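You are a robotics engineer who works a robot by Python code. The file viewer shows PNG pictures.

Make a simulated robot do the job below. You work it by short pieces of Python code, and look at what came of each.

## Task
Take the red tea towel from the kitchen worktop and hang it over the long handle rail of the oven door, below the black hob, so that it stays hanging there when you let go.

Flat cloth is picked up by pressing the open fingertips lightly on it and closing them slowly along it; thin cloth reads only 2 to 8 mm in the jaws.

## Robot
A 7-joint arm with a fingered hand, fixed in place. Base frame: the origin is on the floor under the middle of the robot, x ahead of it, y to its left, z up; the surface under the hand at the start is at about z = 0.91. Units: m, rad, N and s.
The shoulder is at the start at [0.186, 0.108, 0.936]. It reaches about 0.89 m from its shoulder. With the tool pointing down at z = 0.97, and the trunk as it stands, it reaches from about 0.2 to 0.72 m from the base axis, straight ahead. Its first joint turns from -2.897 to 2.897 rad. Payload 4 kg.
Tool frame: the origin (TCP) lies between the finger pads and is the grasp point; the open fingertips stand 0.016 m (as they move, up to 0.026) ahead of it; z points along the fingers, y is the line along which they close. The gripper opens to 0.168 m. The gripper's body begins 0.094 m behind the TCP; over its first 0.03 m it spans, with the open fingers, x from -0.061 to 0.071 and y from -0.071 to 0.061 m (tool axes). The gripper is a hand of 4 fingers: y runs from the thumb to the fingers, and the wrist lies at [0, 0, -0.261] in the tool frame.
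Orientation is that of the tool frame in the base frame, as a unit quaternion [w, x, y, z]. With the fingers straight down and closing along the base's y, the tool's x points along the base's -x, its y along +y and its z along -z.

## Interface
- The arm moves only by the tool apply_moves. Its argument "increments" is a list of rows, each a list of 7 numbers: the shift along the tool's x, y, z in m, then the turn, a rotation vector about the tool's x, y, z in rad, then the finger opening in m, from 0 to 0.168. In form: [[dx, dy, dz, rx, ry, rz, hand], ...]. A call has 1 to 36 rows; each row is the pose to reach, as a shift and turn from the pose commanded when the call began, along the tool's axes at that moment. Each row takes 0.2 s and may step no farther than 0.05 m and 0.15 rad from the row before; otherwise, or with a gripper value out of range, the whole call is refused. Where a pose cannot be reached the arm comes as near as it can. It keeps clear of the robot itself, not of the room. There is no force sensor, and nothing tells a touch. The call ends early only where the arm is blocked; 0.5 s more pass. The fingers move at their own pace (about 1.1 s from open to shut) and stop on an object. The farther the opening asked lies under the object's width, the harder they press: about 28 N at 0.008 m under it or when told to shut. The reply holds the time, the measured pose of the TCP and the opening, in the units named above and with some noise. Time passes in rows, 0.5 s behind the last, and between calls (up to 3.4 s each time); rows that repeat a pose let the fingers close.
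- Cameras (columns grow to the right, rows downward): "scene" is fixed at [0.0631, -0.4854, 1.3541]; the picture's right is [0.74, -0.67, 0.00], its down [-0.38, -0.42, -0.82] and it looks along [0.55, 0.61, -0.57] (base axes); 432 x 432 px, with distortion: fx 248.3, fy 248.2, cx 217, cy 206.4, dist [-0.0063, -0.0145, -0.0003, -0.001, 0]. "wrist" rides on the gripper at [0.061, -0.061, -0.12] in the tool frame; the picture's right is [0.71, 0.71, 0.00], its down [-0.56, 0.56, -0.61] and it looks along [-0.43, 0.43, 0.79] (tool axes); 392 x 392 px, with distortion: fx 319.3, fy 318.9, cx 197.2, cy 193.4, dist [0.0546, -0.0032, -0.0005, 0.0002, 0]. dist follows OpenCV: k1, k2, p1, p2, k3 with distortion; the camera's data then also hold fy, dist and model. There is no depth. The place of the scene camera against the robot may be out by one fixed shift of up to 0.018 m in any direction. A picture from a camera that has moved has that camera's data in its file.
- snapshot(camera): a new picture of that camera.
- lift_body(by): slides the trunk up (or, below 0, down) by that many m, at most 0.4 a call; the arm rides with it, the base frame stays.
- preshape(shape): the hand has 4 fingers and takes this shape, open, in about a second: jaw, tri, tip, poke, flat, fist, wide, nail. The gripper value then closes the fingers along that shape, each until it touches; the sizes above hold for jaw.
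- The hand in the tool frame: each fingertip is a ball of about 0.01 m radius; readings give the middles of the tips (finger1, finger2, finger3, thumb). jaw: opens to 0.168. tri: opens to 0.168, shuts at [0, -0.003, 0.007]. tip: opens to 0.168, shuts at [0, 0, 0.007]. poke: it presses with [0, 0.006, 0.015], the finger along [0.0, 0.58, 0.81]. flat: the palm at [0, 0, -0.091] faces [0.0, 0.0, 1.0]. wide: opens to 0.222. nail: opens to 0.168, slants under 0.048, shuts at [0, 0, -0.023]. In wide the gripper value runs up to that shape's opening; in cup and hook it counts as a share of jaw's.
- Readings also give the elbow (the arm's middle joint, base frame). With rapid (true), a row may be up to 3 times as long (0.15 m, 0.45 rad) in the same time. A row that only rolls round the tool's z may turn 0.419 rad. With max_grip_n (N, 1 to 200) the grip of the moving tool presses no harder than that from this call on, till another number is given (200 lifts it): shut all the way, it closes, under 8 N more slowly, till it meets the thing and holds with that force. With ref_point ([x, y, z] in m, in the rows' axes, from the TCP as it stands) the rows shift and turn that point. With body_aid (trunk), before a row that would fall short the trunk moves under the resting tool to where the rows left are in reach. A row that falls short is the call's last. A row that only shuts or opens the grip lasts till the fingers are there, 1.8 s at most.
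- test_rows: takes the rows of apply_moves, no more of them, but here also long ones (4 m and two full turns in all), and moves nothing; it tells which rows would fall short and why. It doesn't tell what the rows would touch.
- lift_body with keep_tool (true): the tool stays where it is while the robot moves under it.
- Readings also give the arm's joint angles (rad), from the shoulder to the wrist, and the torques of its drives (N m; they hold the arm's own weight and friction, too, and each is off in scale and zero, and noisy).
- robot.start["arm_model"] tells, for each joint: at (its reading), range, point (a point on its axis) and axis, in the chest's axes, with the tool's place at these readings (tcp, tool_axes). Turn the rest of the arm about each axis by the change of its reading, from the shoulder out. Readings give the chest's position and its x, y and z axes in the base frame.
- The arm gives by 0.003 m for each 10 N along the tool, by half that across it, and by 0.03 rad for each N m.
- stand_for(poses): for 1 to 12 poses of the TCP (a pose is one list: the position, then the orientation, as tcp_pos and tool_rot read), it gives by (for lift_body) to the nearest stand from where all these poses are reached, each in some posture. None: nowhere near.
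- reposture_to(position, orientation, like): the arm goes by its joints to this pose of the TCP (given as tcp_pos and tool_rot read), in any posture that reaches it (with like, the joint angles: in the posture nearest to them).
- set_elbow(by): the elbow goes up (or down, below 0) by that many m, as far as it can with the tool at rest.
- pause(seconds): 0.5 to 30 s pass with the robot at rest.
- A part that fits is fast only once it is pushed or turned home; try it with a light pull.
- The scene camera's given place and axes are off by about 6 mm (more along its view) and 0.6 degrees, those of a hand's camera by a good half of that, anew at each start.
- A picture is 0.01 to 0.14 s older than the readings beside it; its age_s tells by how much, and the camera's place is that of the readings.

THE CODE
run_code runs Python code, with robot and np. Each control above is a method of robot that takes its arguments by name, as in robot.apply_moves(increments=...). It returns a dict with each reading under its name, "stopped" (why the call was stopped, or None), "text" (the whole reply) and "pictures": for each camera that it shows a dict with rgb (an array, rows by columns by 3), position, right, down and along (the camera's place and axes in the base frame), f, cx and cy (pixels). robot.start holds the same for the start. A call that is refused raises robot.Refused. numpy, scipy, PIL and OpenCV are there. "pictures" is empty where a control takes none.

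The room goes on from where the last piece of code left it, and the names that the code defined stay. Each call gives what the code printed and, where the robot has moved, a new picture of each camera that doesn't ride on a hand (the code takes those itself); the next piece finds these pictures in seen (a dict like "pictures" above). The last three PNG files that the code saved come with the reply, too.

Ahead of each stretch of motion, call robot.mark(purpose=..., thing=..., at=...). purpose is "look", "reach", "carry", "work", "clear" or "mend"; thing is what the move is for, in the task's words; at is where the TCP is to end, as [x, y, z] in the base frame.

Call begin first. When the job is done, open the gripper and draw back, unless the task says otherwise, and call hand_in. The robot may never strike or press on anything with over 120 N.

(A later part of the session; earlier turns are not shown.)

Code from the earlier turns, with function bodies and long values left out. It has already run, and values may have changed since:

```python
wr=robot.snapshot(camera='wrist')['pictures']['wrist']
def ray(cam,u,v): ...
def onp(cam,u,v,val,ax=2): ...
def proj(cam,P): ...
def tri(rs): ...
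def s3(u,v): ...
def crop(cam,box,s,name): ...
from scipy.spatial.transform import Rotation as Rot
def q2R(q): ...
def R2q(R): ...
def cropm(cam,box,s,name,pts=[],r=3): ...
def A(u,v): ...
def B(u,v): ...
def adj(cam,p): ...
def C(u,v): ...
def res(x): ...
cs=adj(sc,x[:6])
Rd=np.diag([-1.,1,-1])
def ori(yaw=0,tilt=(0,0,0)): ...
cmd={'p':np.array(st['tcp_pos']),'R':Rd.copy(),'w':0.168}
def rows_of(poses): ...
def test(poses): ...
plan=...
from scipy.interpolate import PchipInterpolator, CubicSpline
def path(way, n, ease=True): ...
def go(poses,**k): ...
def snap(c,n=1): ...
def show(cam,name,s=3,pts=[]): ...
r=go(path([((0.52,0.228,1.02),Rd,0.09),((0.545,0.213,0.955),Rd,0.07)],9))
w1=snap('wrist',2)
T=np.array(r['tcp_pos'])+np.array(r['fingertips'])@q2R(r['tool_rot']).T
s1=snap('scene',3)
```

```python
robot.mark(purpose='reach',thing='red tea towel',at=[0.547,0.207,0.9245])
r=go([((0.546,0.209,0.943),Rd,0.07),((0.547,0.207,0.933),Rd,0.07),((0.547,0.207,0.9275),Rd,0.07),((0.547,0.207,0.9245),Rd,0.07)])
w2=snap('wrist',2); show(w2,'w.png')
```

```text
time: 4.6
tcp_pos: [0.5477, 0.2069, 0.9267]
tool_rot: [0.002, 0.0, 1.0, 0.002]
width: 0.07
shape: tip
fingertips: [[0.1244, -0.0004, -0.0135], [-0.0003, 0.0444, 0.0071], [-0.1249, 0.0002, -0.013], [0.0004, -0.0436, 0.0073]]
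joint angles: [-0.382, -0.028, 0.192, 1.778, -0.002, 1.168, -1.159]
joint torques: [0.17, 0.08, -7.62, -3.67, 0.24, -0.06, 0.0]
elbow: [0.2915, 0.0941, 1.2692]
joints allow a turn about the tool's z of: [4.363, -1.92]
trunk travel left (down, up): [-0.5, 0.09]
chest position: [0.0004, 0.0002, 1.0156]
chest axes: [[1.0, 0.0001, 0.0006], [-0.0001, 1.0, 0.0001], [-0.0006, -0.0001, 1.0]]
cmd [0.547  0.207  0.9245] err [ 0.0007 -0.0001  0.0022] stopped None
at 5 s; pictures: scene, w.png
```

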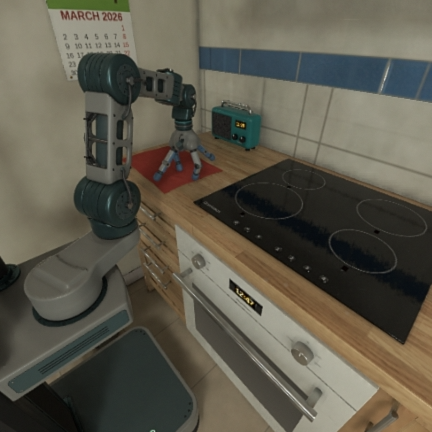

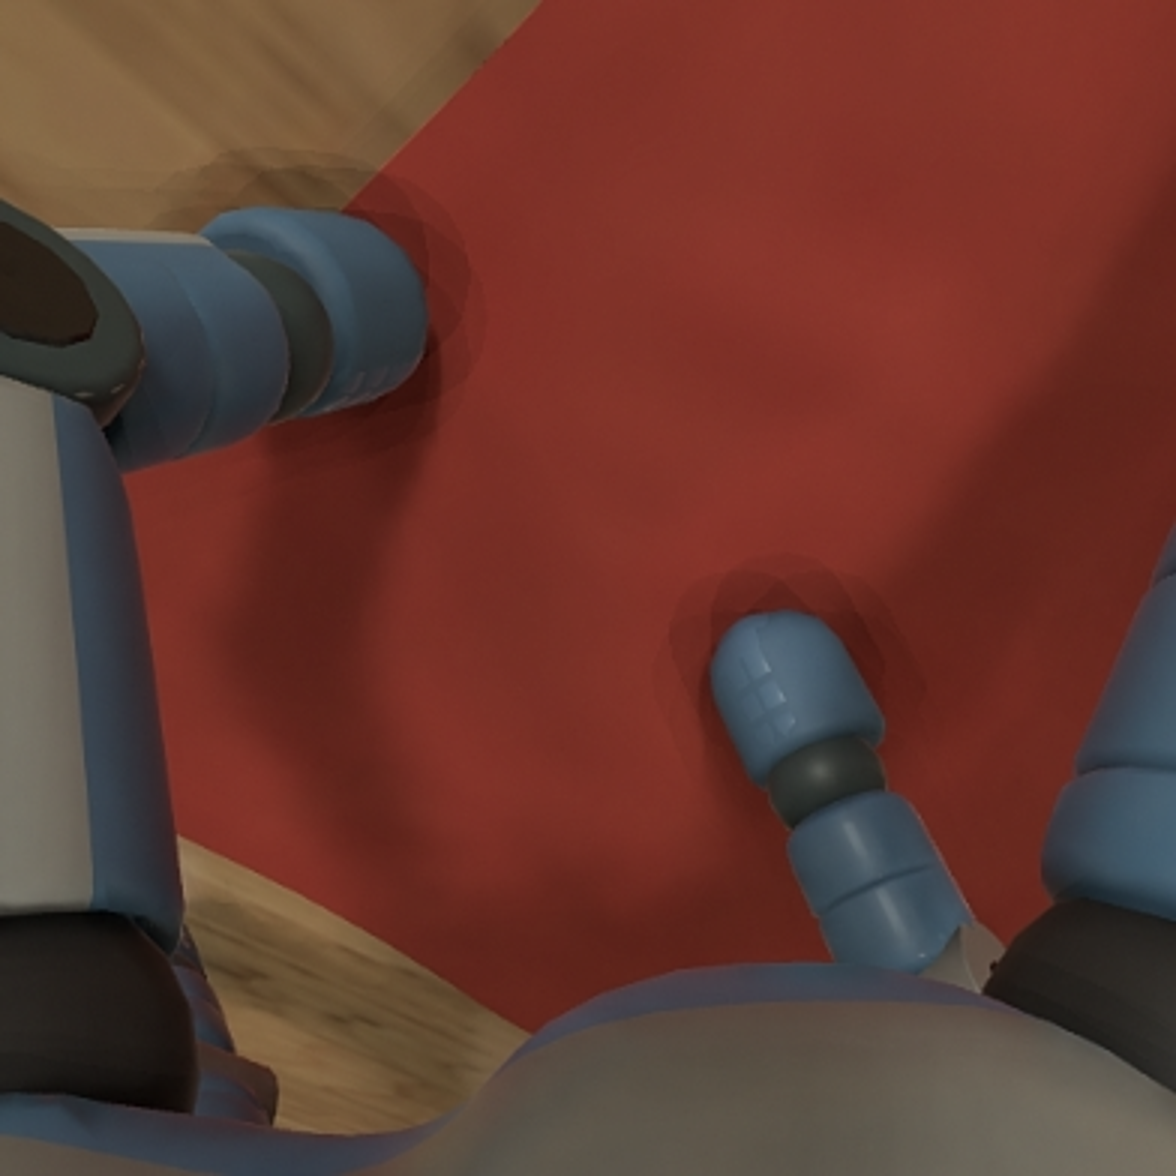

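```python
robot.mark(purpose='reach',thing='red tea towel',at=[0.547,0.207,0.925])
ws=[0.063,0.055,0.047,0.039,0.031,0.023,0.015,0.008,0.0]
r=go([((0.547,0.207,0.9245+0.0005*(i+1)/9),Rd,w) for i,w in enumerate(ws)])
w3=snap('wrist',2); show(w3,'w.png')
s1=snap('scene',3)
cropm(s1,(110,100,240,210),9,'a.png')
```

```text
time: 8.3
tcp_pos: [0.546, 0.2071, 0.9245]
tool_rot: [0.0, -0.001, 1.0, 0.0]
width: 0.0223
shape: tip
fingertips: [[0.1088, 0.0001, -0.0006], [-0.0003, 0.0062, -0.0005], [-0.1008, -0.0005, 0.0028], [-0.0001, -0.0123, 0.0013]]
joint angles: [-0.382, -0.028, 0.194, 1.785, 0.0, 1.161, -1.161]
joint torques: [-0.08, -0.12, -10.89, -6.12, 0.06, 0.03, 0.03]
elbow: [0.2925, 0.0962, 1.2672]
joints allow a turn about the tool's z of: [4.363, -1.92]
trunk travel left (down, up): [-0.5, 0.09]
chest position: [-0.0002, -0.0008, 1.0165]
chest axes: [[1.0, 0.0, 0.0], [0.0, 1.0, -0.0001], [0.0, 0.0001, 1.0]]
cmd [0.547 0.207 0.925] err [-0.001   0.0001 -0.0005] stopped None
at 9 s; pictures: scene, w.png, a.png
```

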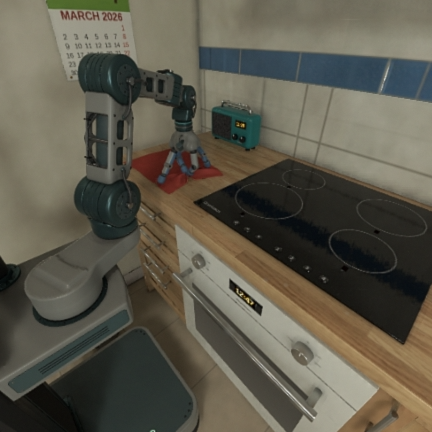

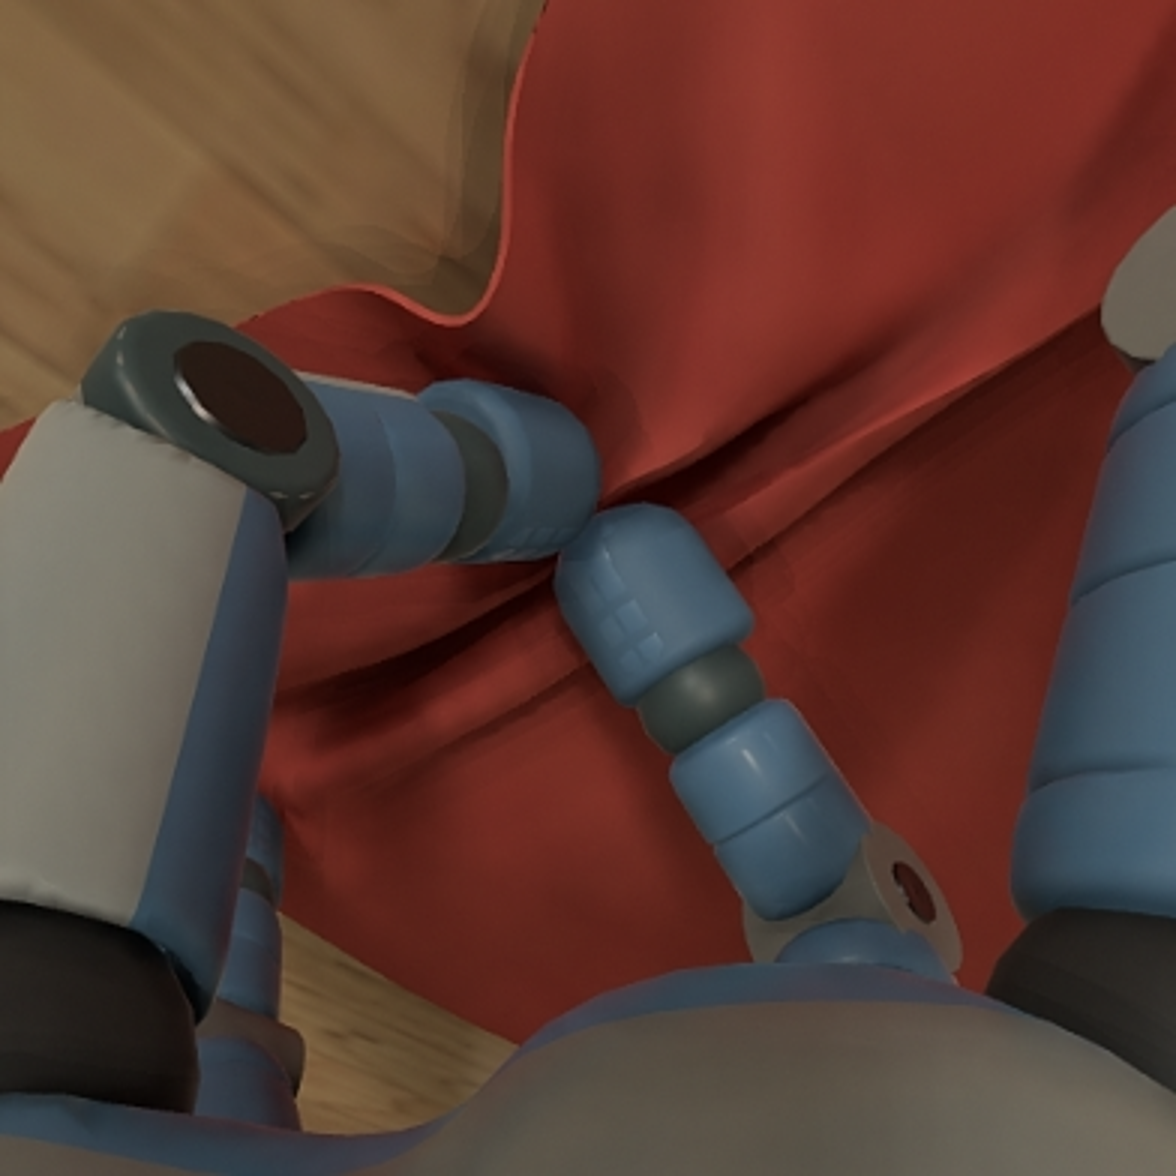

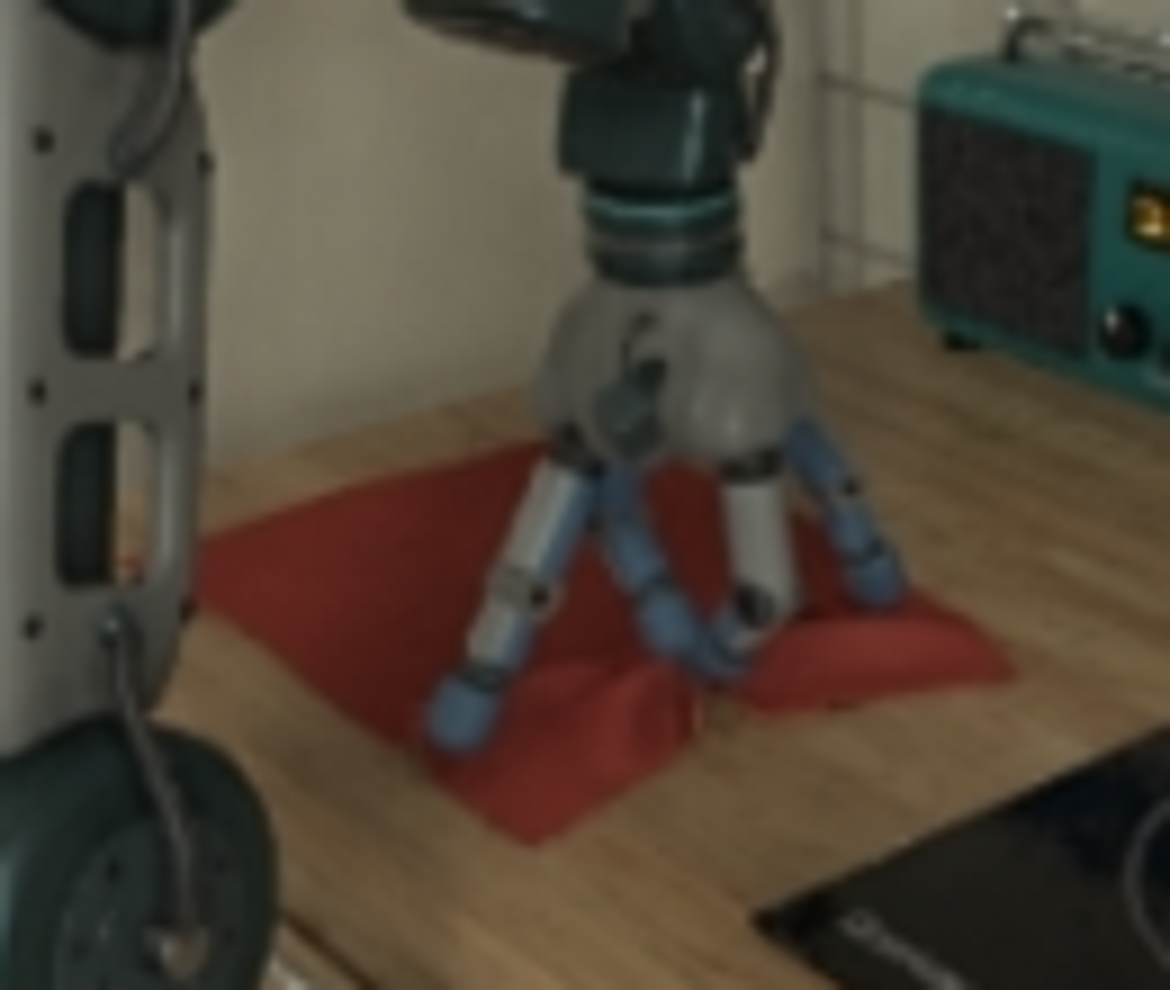

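```python
robot.mark(purpose='carry',thing='red tea towel',at=[0.545,0.21,1.04])
r=go(path([((0.545,0.21,1.04),Rd,0.0)],7))
w4=snap('wrist',2); show(w4,'w.png')
s1=snap('scene',3)
cropm(s1,(110,80,240,210),9,'a.png')
```

```text
time: 10.9
tcp_pos: [0.5439, 0.2105, 1.0398]
tool_rot: [0.0, -0.001, 1.0, 0.0]
width: 0.0223
shape: tip
fingertips: [[0.1088, 0.0001, -0.0006], [-0.0003, 0.0062, -0.0005], [-0.0978, -0.0007, 0.0052], [-0.0001, -0.0123, 0.0013]]
joint angles: [-0.382, -0.038, 0.15, 1.442, 0.003, 1.55, -1.154]
joint torques: [0.48, 0.29, -10.41, -6.52, -0.04, 0.1, 0.08]
elbow: [0.2833, 0.0887, 1.2694]
joints allow a turn about the tool's z of: [4.887, -2.443]
trunk travel left (down, up): [-0.5, 0.09]
chest position: [-0.0002, -0.0008, 1.0165]
chest axes: [[1.0, 0.0, 0.0], [0.0, 1.0, -0.0001], [0.0, 0.0001, 1.0]]
cmd [0.545 0.21  1.04 ] err [-0.0011  0.0005 -0.0002] stopped None
at 12 s; pictures: scene, w.png, a.png
```

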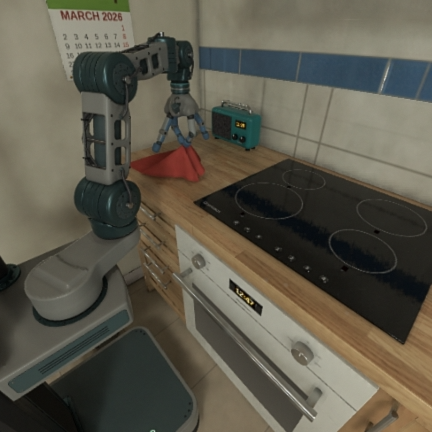

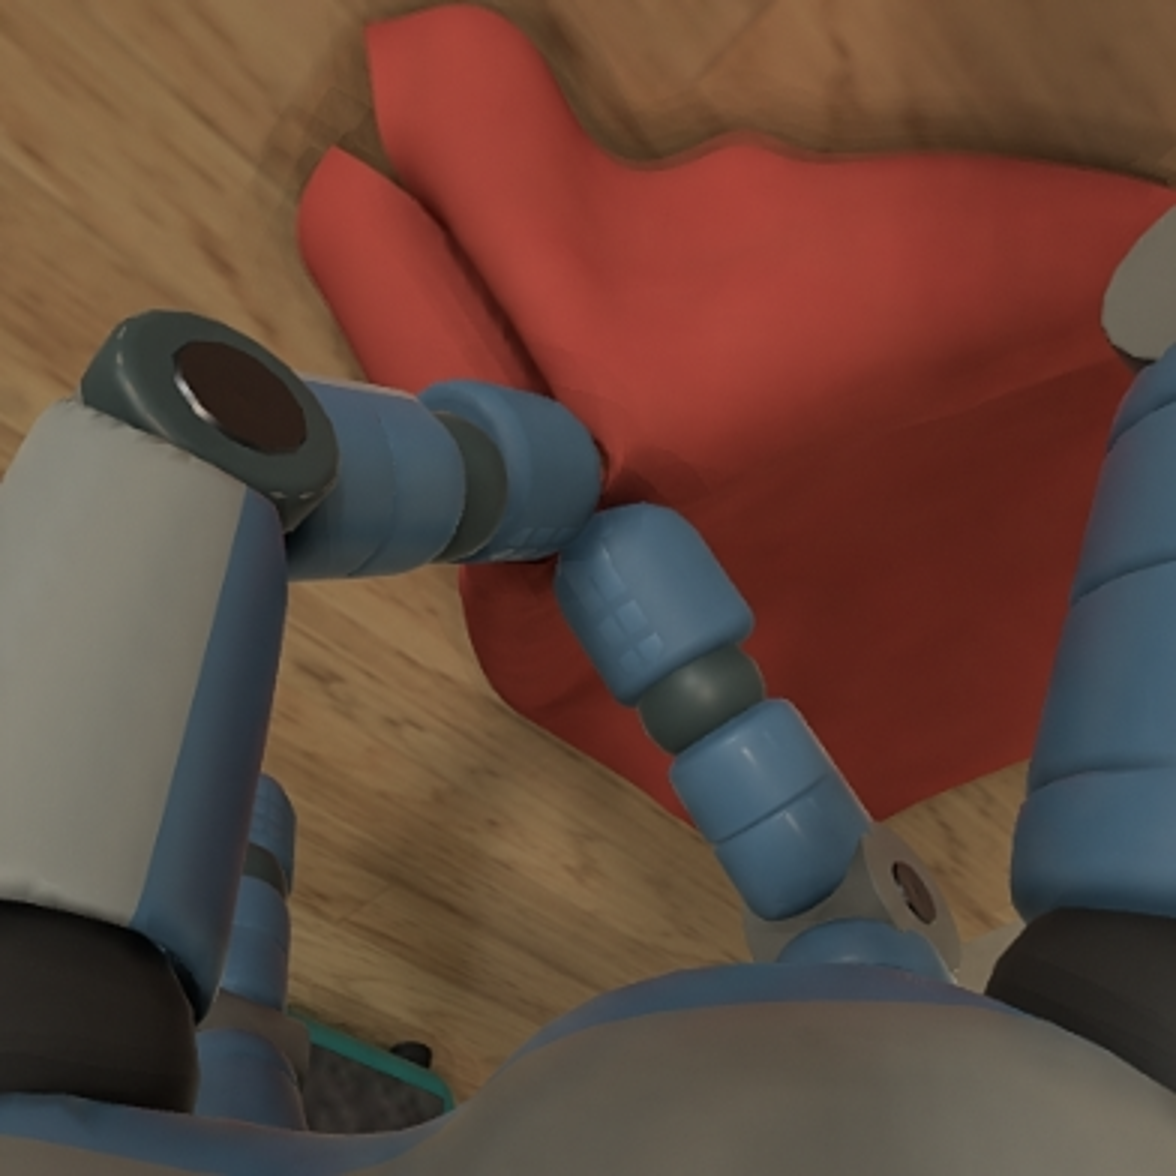

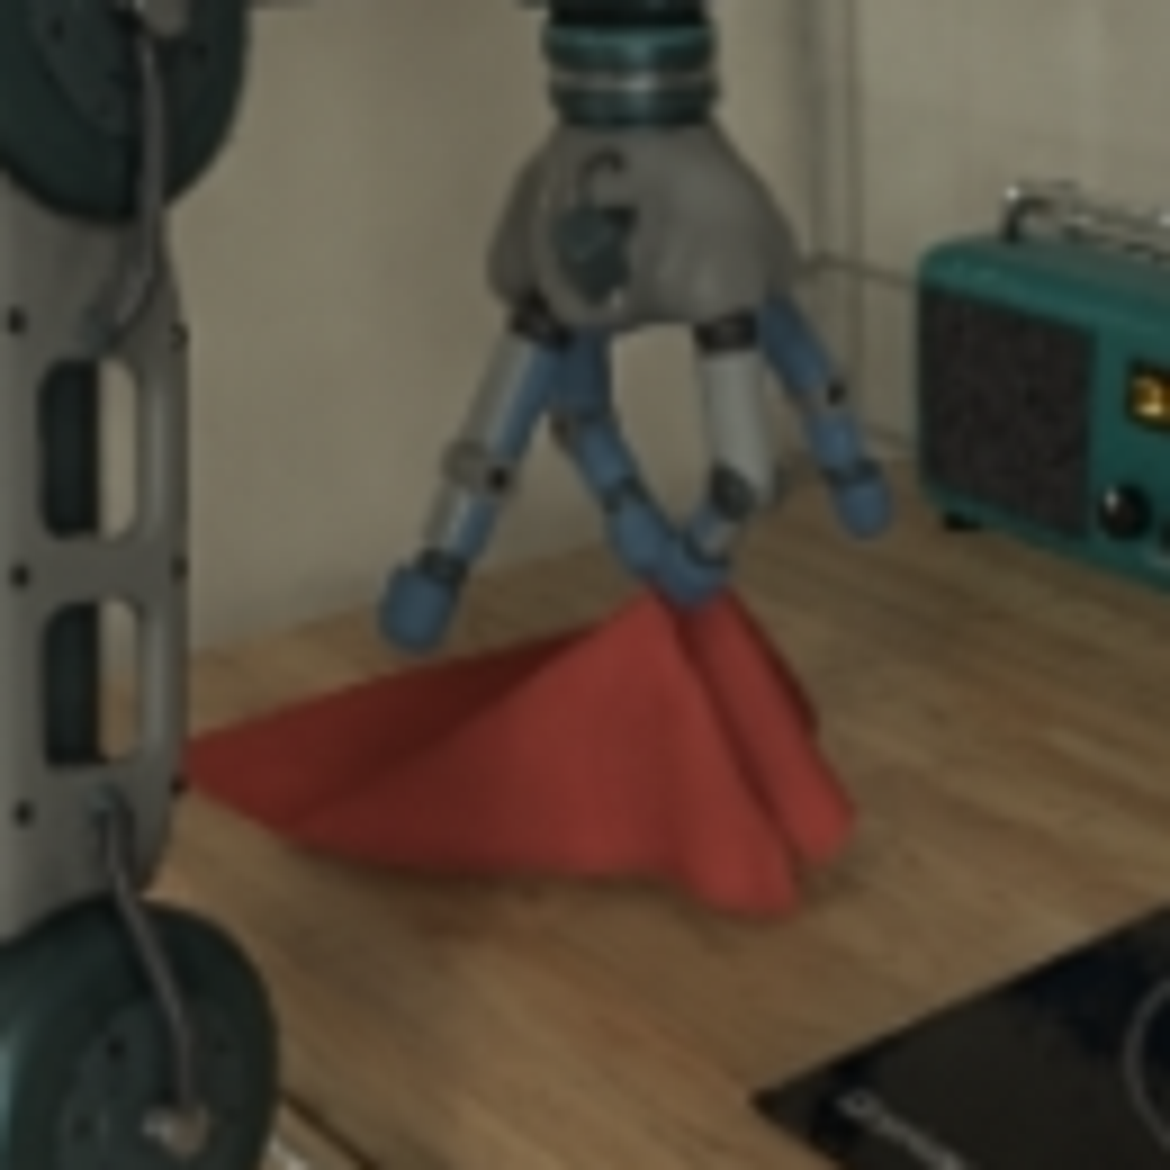

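```python
way=[((0.535,0.21,1.17),ori(-4,(0,-12,0)),0.0),((0.485,0.16,1.235),ori(-20,(0,-28,0)),0.0),((0.41,0.02,1.225),ori(-50,(0,-30,0)),0.0),((0.355,-0.15,1.17),ori(-78,(0,-16,0)),0.0),((0.335,-0.245,1.10),ori(-90),0.0)]
ps=path(way,26)
t=test(ps)
if 'every row is in reach' in t['text']:
    robot.mark(purpose='carry',thing='red tea towel',at=[0.335,-0.245,1.10])
    r=go(ps)
    w5=snap('wrist',2); show(w5,'w.png')
    s1=snap('scene',3); show(s1,'s.png')
```

```text
every row is in reach
fingertips at the last pose, as now bent (base frame): [[0.335, -0.136, 1.101], [0.341, -0.245, 1.101], [0.335, -0.343, 1.095], [0.323, -0.245, 1.098]]
Traceback (most recent call last):
  File "code12", line 7, in <module>
    r=go(ps)
  File "code7", line 16, in go
    r=robot.apply_moves(increments=rows_of(poses),**k)
Refused: row 8 steps farther than a row can; nothing moved
at 15 s; pictures: scene
```

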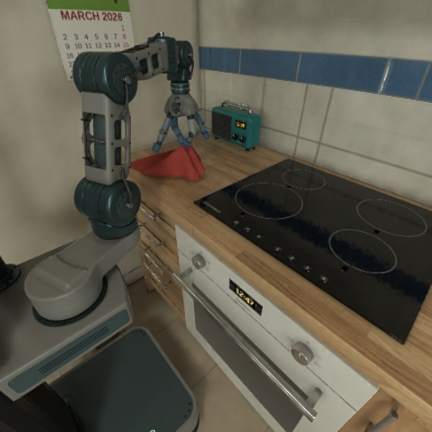

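```python
def steps(ps):
    P=[cmd['p']]+[p[0] for p in ps]; R=[cmd['R']]+[p[1] for p in ps]
    return max(np.linalg.norm(np.array(a)-b) for a,b in zip(P[1:],P)),max(Rot.from_matrix(a@b.T).magnitude() for a,b in zip(R[1:],R))
for n in range(26,37):
    ps=path(way,n); a,b=steps(ps)
    if a<0.048 and b<0.14: break
print(n,a,b)
t=test(ps)
if 'every row is in reach' in t['text']:
    robot.mark(purpose='carry',thing='red tea towel',at=[0.335,-0.245,1.10])
    r=go(ps)
    w5=snap('wrist',2); show(w5,'w.png')
    s1=snap('scene',3); show(s1,'s.png')
```

```text
29 0.0328147237715343 0.13770700977089495
every row is in reach
fingertips at the last pose, as now bent (base frame): [[0.335, -0.136, 1.101], [0.341, -0.245, 1.101], [0.335, -0.343, 1.095], [0.323, -0.245, 1.098]]
time: 24.9
tcp_pos: [0.335, -0.2444, 1.0989]
tool_rot: [0.002, 0.707, 0.707, 0.0]
width: 0.0191
shape: tip
fingertips: [[0.1088, 0.0001, -0.0006], [-0.0005, 0.0053, -0.0001], [-0.0978, -0.0007, 0.0052], [-0.0003, -0.0119, 0.0028]]
joint angles: [0.691, 0.063, -0.417, 1.799, -0.003, 1.756, -0.747]
joint torques: [-0.31, 0.22, -3.27, -5.94, -0.03, 0.03, 0.08]
elbow: [0.1362, -0.0595, 1.2697]
joints allow a turn about the tool's z of: [4.189, -2.618]
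trunk travel left (down, up): [-0.5, 0.09]
chest position: [-0.0001, -0.0008, 1.0168]
chest axes: [[1.0, 0.0, -0.0001], [0.0, 1.0, -0.0001], [0.0001, 0.0001, 1.0]]
cmd [ 0.335 -0.245  1.1  ] err [ 0.      0.0006 -0.0011] stopped None
at 26 s; pictures: scene, w.png, s.png
```

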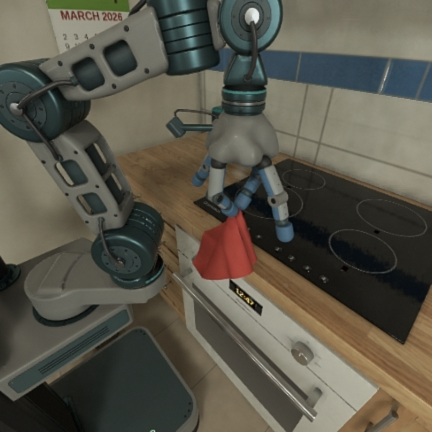

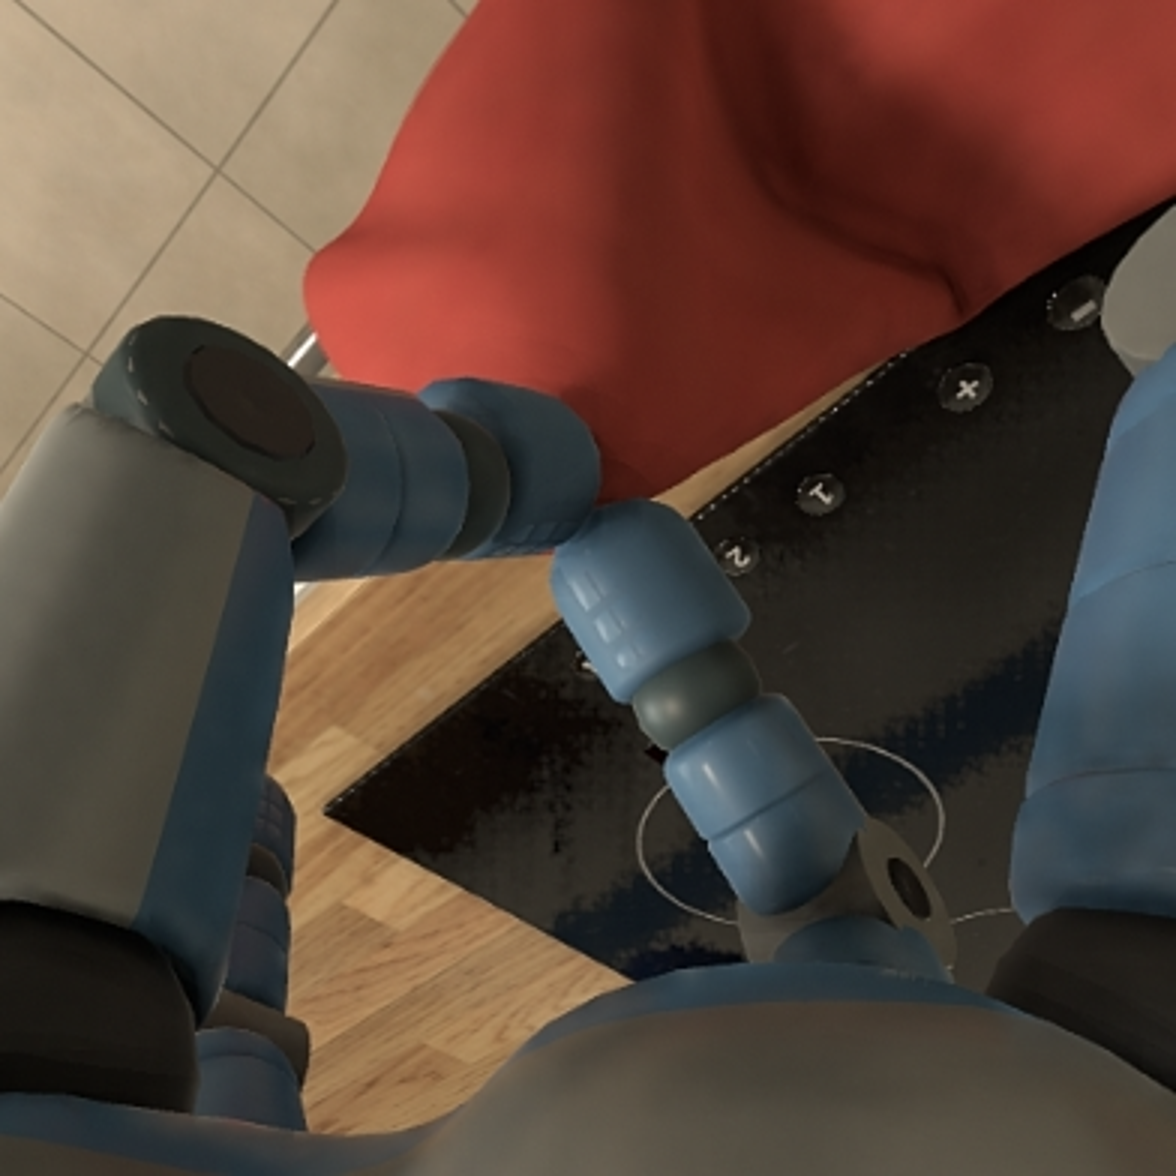

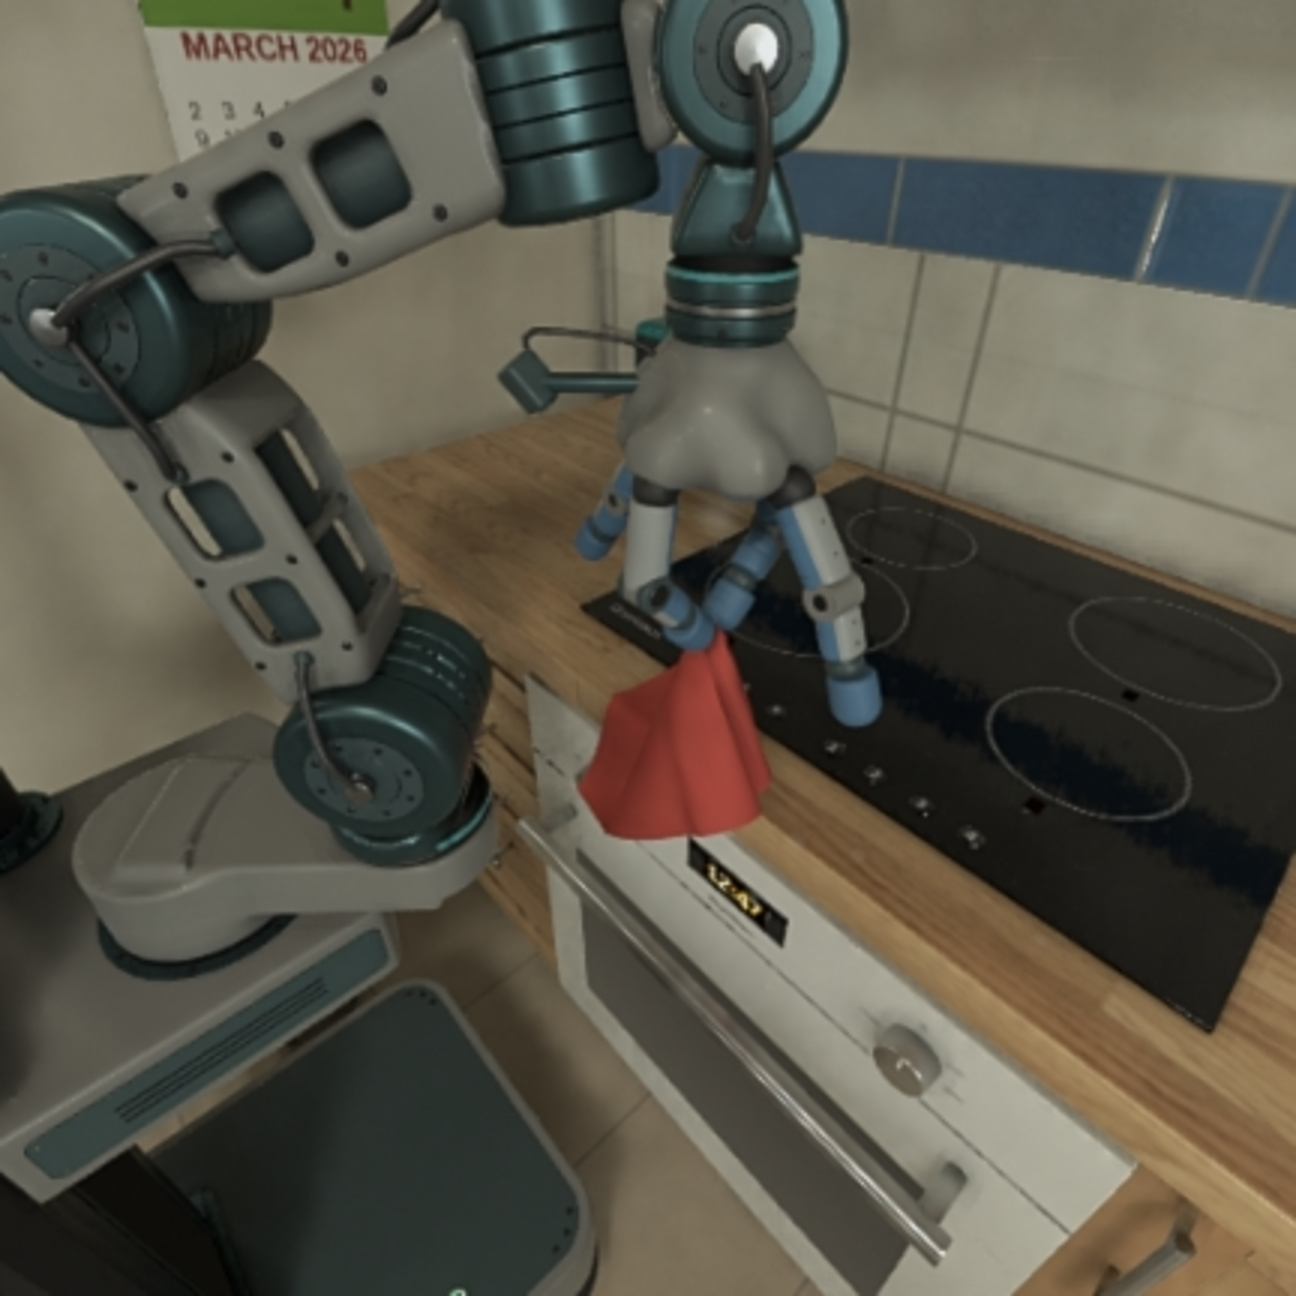

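```python
pl=np.array([(0.335,-0.245,z) for z in np.arange(1.1,0.69,-0.05)])
print(proj(cs,pl))
s1=snap('scene',6)
cropm(s1,(170,190,290,310),10,'a.png',proj(cs,pl))
g=dict(s1); im=s1['rgb'].astype(float); im=np.clip((im/255)**1.3*1.9,0,1)*255; g['rgb']=im.astype(np.uint8)
cropm(g,(180,200,270,290),13,'b.png')
for n,(u,v) in dict(a=(581,790),b=(612,836),c=(690,835),d=(760,815),e=(771,775),f=(612,697)).items():
    o,d=ray(cs,*s3(u,v)); 
    P=np.array(r['tcp_pos'])
    out=[]
    for L in (0.2,0.3,0.33):
        b=d@(o-P); c=(o-P)@(o-P)-L*L; D=b*b-c
        out.append(o+d*(-b+np.sqrt(D)) if D>0 else None)
    print(n,out)
w5=snap('wrist',3)
show(w5,'w.png',3,proj(w5,np.r_[pl,[(0.33,y,0.705) for y in np.arange(-0.5,0.01,0.05)]]))
```

```text
[[237.1868 203.1972]
 [235.7877 225.7795]
 [234.5469 245.7202]
 [233.4389 263.4517]
 [232.4434 279.3163]
 [231.5441 293.5886]
 [230.7276 306.4917]
 [229.9831 318.2085]
 [229.3013 328.8909]]
a [array([ 0.2895, -0.1661,  0.9205]), array([ 0.3345, -0.101 ,  0.8354]), array([ 0.3472, -0.0827,  0.8115])]
b [array([ 0.2855, -0.2067,  0.9088]), array([ 0.3325, -0.1461,  0.8155]), array([ 0.3455, -0.1294,  0.7898])]
c [array([ 0.3336, -0.2378,  0.899 ]), array([ 0.3877, -0.1872,  0.8092]), array([ 0.4029, -0.173 ,  0.784 ])]
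d [array([ 0.3816, -0.263 ,  0.9053]), array([ 0.4431, -0.2192,  0.8202]), array([ 0.4605, -0.2068,  0.796 ])]
e [array([ 0.4116, -0.247 ,  0.9142]), array([ 0.4744, -0.2033,  0.8364]), array([ 0.4926, -0.1906,  0.814 ])]
f [array([ 0.3577, -0.1207,  0.9434]), array([ 0.4074, -0.0578,  0.8754]), array([ 0.422 , -0.0394,  0.8554])]
at 30 s; pictures: a.png, b.png, w.png
```

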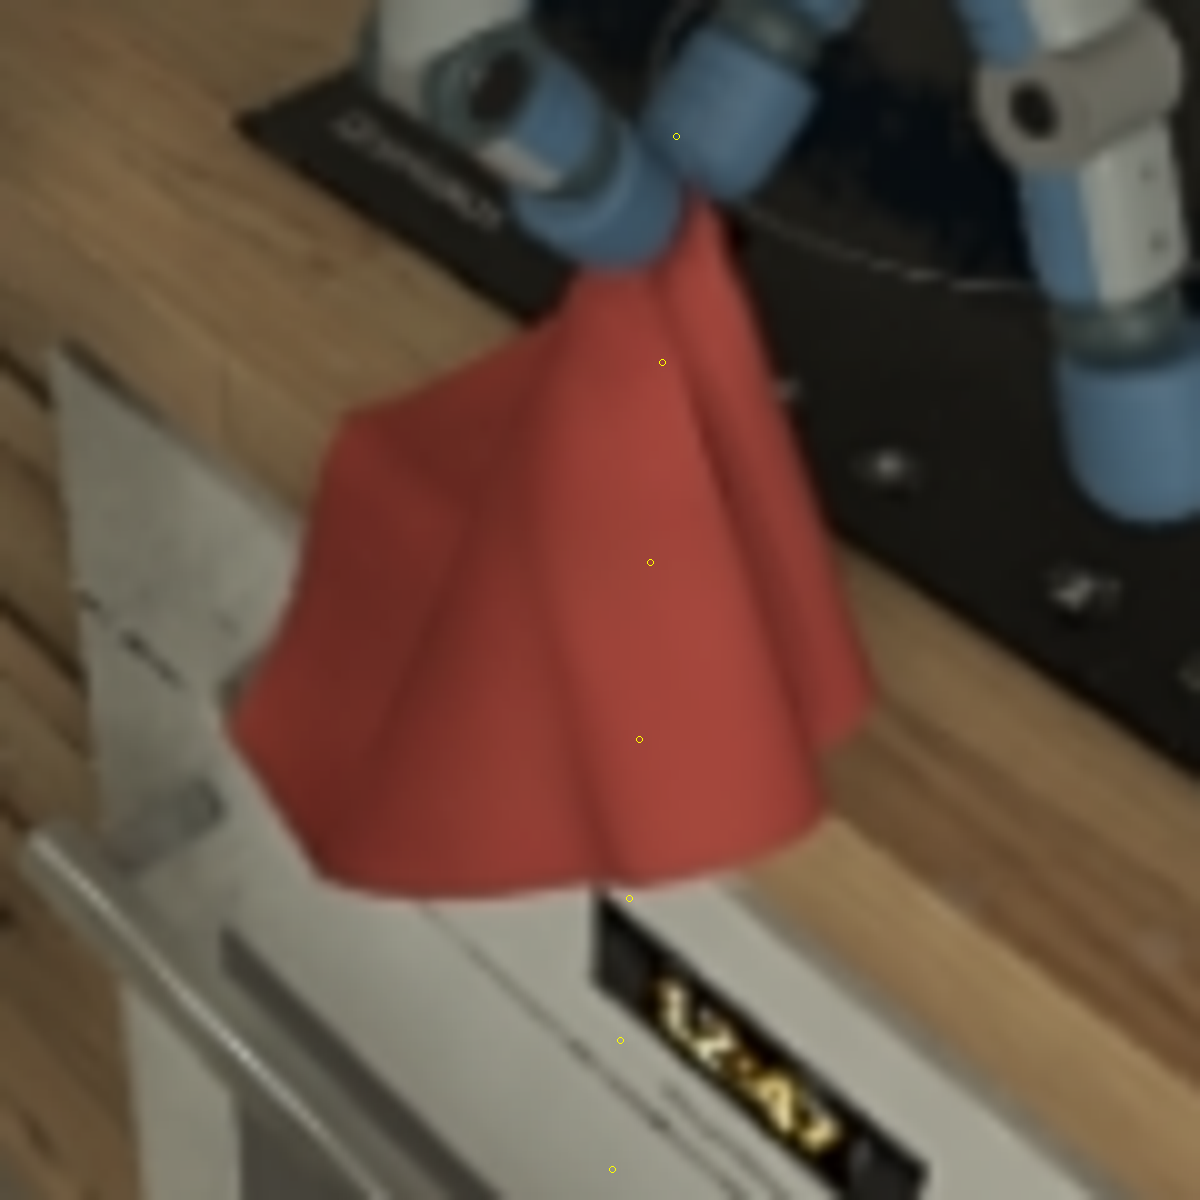

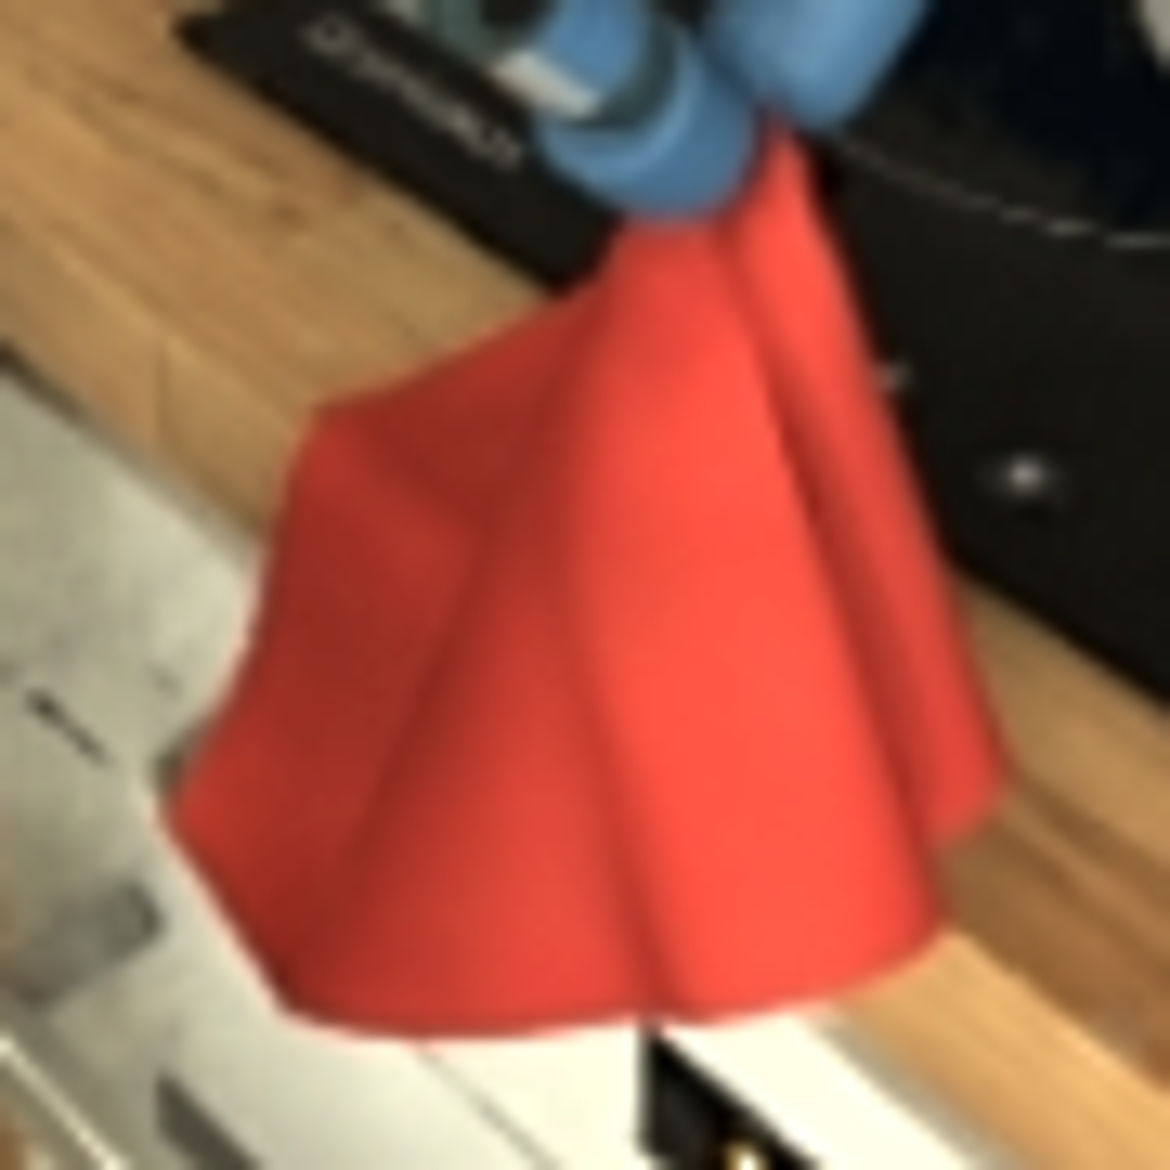

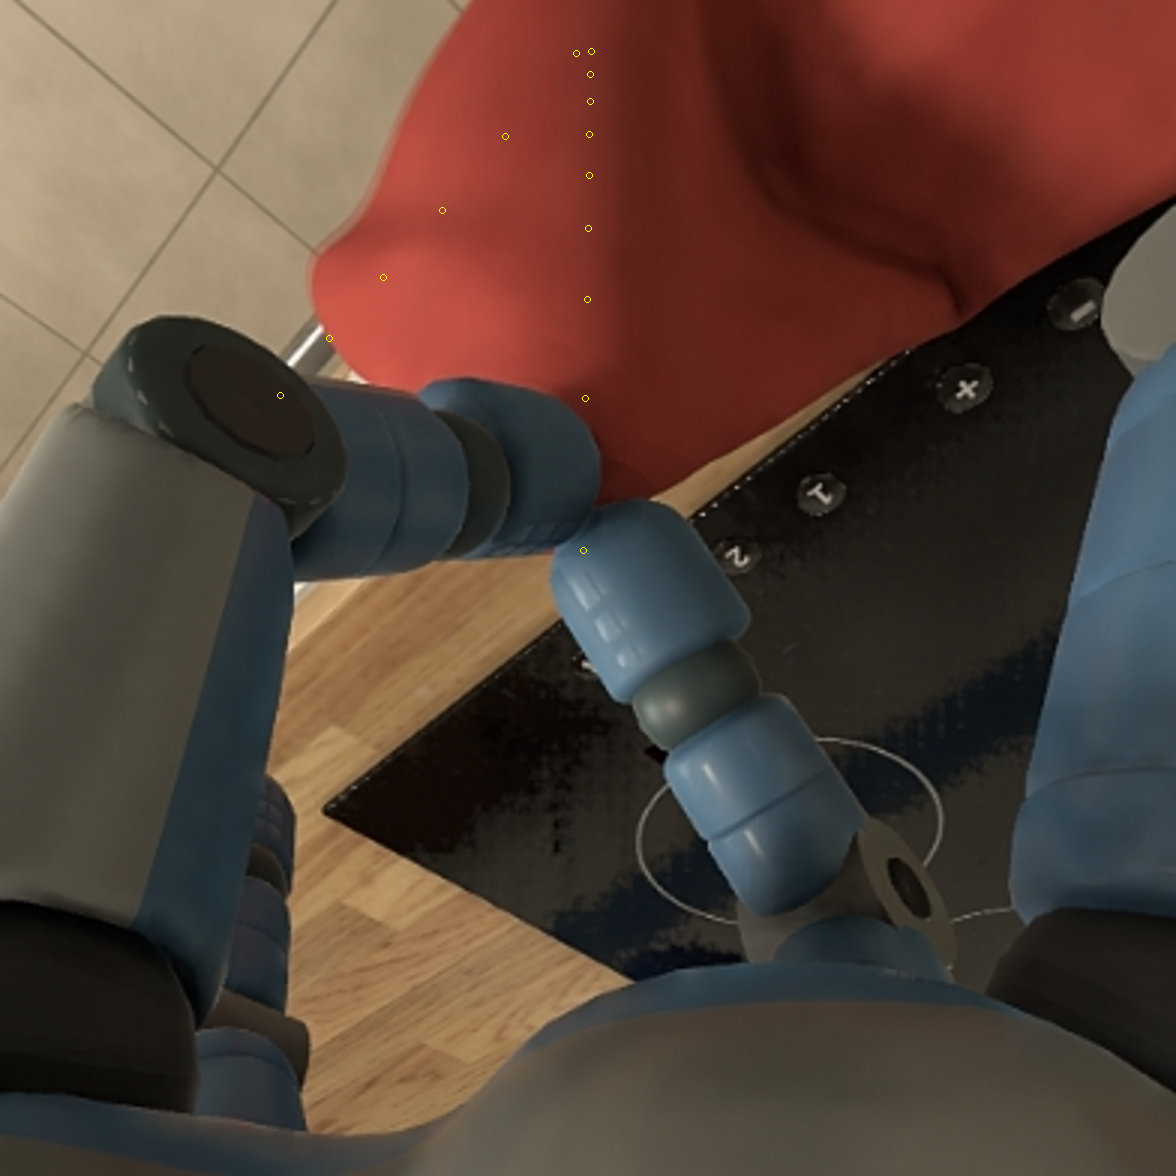

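```python
ps=path([((0.29,-0.285,1.10),ori(-90),0.0)],5)
t=test(ps)
if 'every row is in reach' in t['text']:
    robot.mark(purpose='carry',thing='red tea towel',at=[0.29,-0.285,1.10])
    r=go(ps)
    def look(box=(160,180,310,330),s=8):
        global s1,w5
        P=np.array(r['tcp_pos']); pl=np.array([(P[0],P[1],z) for z in np.arange(P[2],0.69,-0.05)])
        s1=snap('scene',3); cropm(s1,box,s,'a.png',proj(cs,pl))
        w5=snap('wrist',1); show(w5,'w.png',3,proj(w5,pl))
    look()
```

```text
every row is in reach
fingertips at the last pose, as now bent (base frame): [[0.29, -0.176, 1.101], [0.295, -0.285, 1.1], [0.29, -0.383, 1.095], [0.278, -0.285, 1.097]]
time: 35.0
tcp_pos: [0.2882, -0.2854, 1.0992]
tool_rot: [0.002, 0.707, 0.707, 0.0]
width: 0.0191
shape: tip
fingertips: [[0.1088, 0.0001, -0.0006], [-0.0005, 0.0053, -0.0001], [-0.0978, -0.0007, 0.0052], [-0.0003, -0.0119, 0.0028]]
joint angles: [0.855, 0.066, -0.422, 1.799, 0.009, 1.759, -0.929]
joint torques: [-0.26, 0.44, -3.32, -5.9, 0.0, -0.02, 0.07]
elbow: [0.1223, -0.0661, 1.2673]
joints allow a turn about the tool's z of: [4.363, -2.443]
trunk travel left (down, up): [-0.5, 0.09]
chest position: [-0.0003, -0.001, 1.0168]
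chest axes: [[1.0, 0.0, 0.0001], [0.0, 1.0, 0.0001], [-0.0001, -0.0001, 1.0]]
cmd [ 0.29  -0.285  1.1  ] err [-0.0018 -0.0004 -0.0008] stopped None
at 36 s; pictures: scene, a.png, w.png
```

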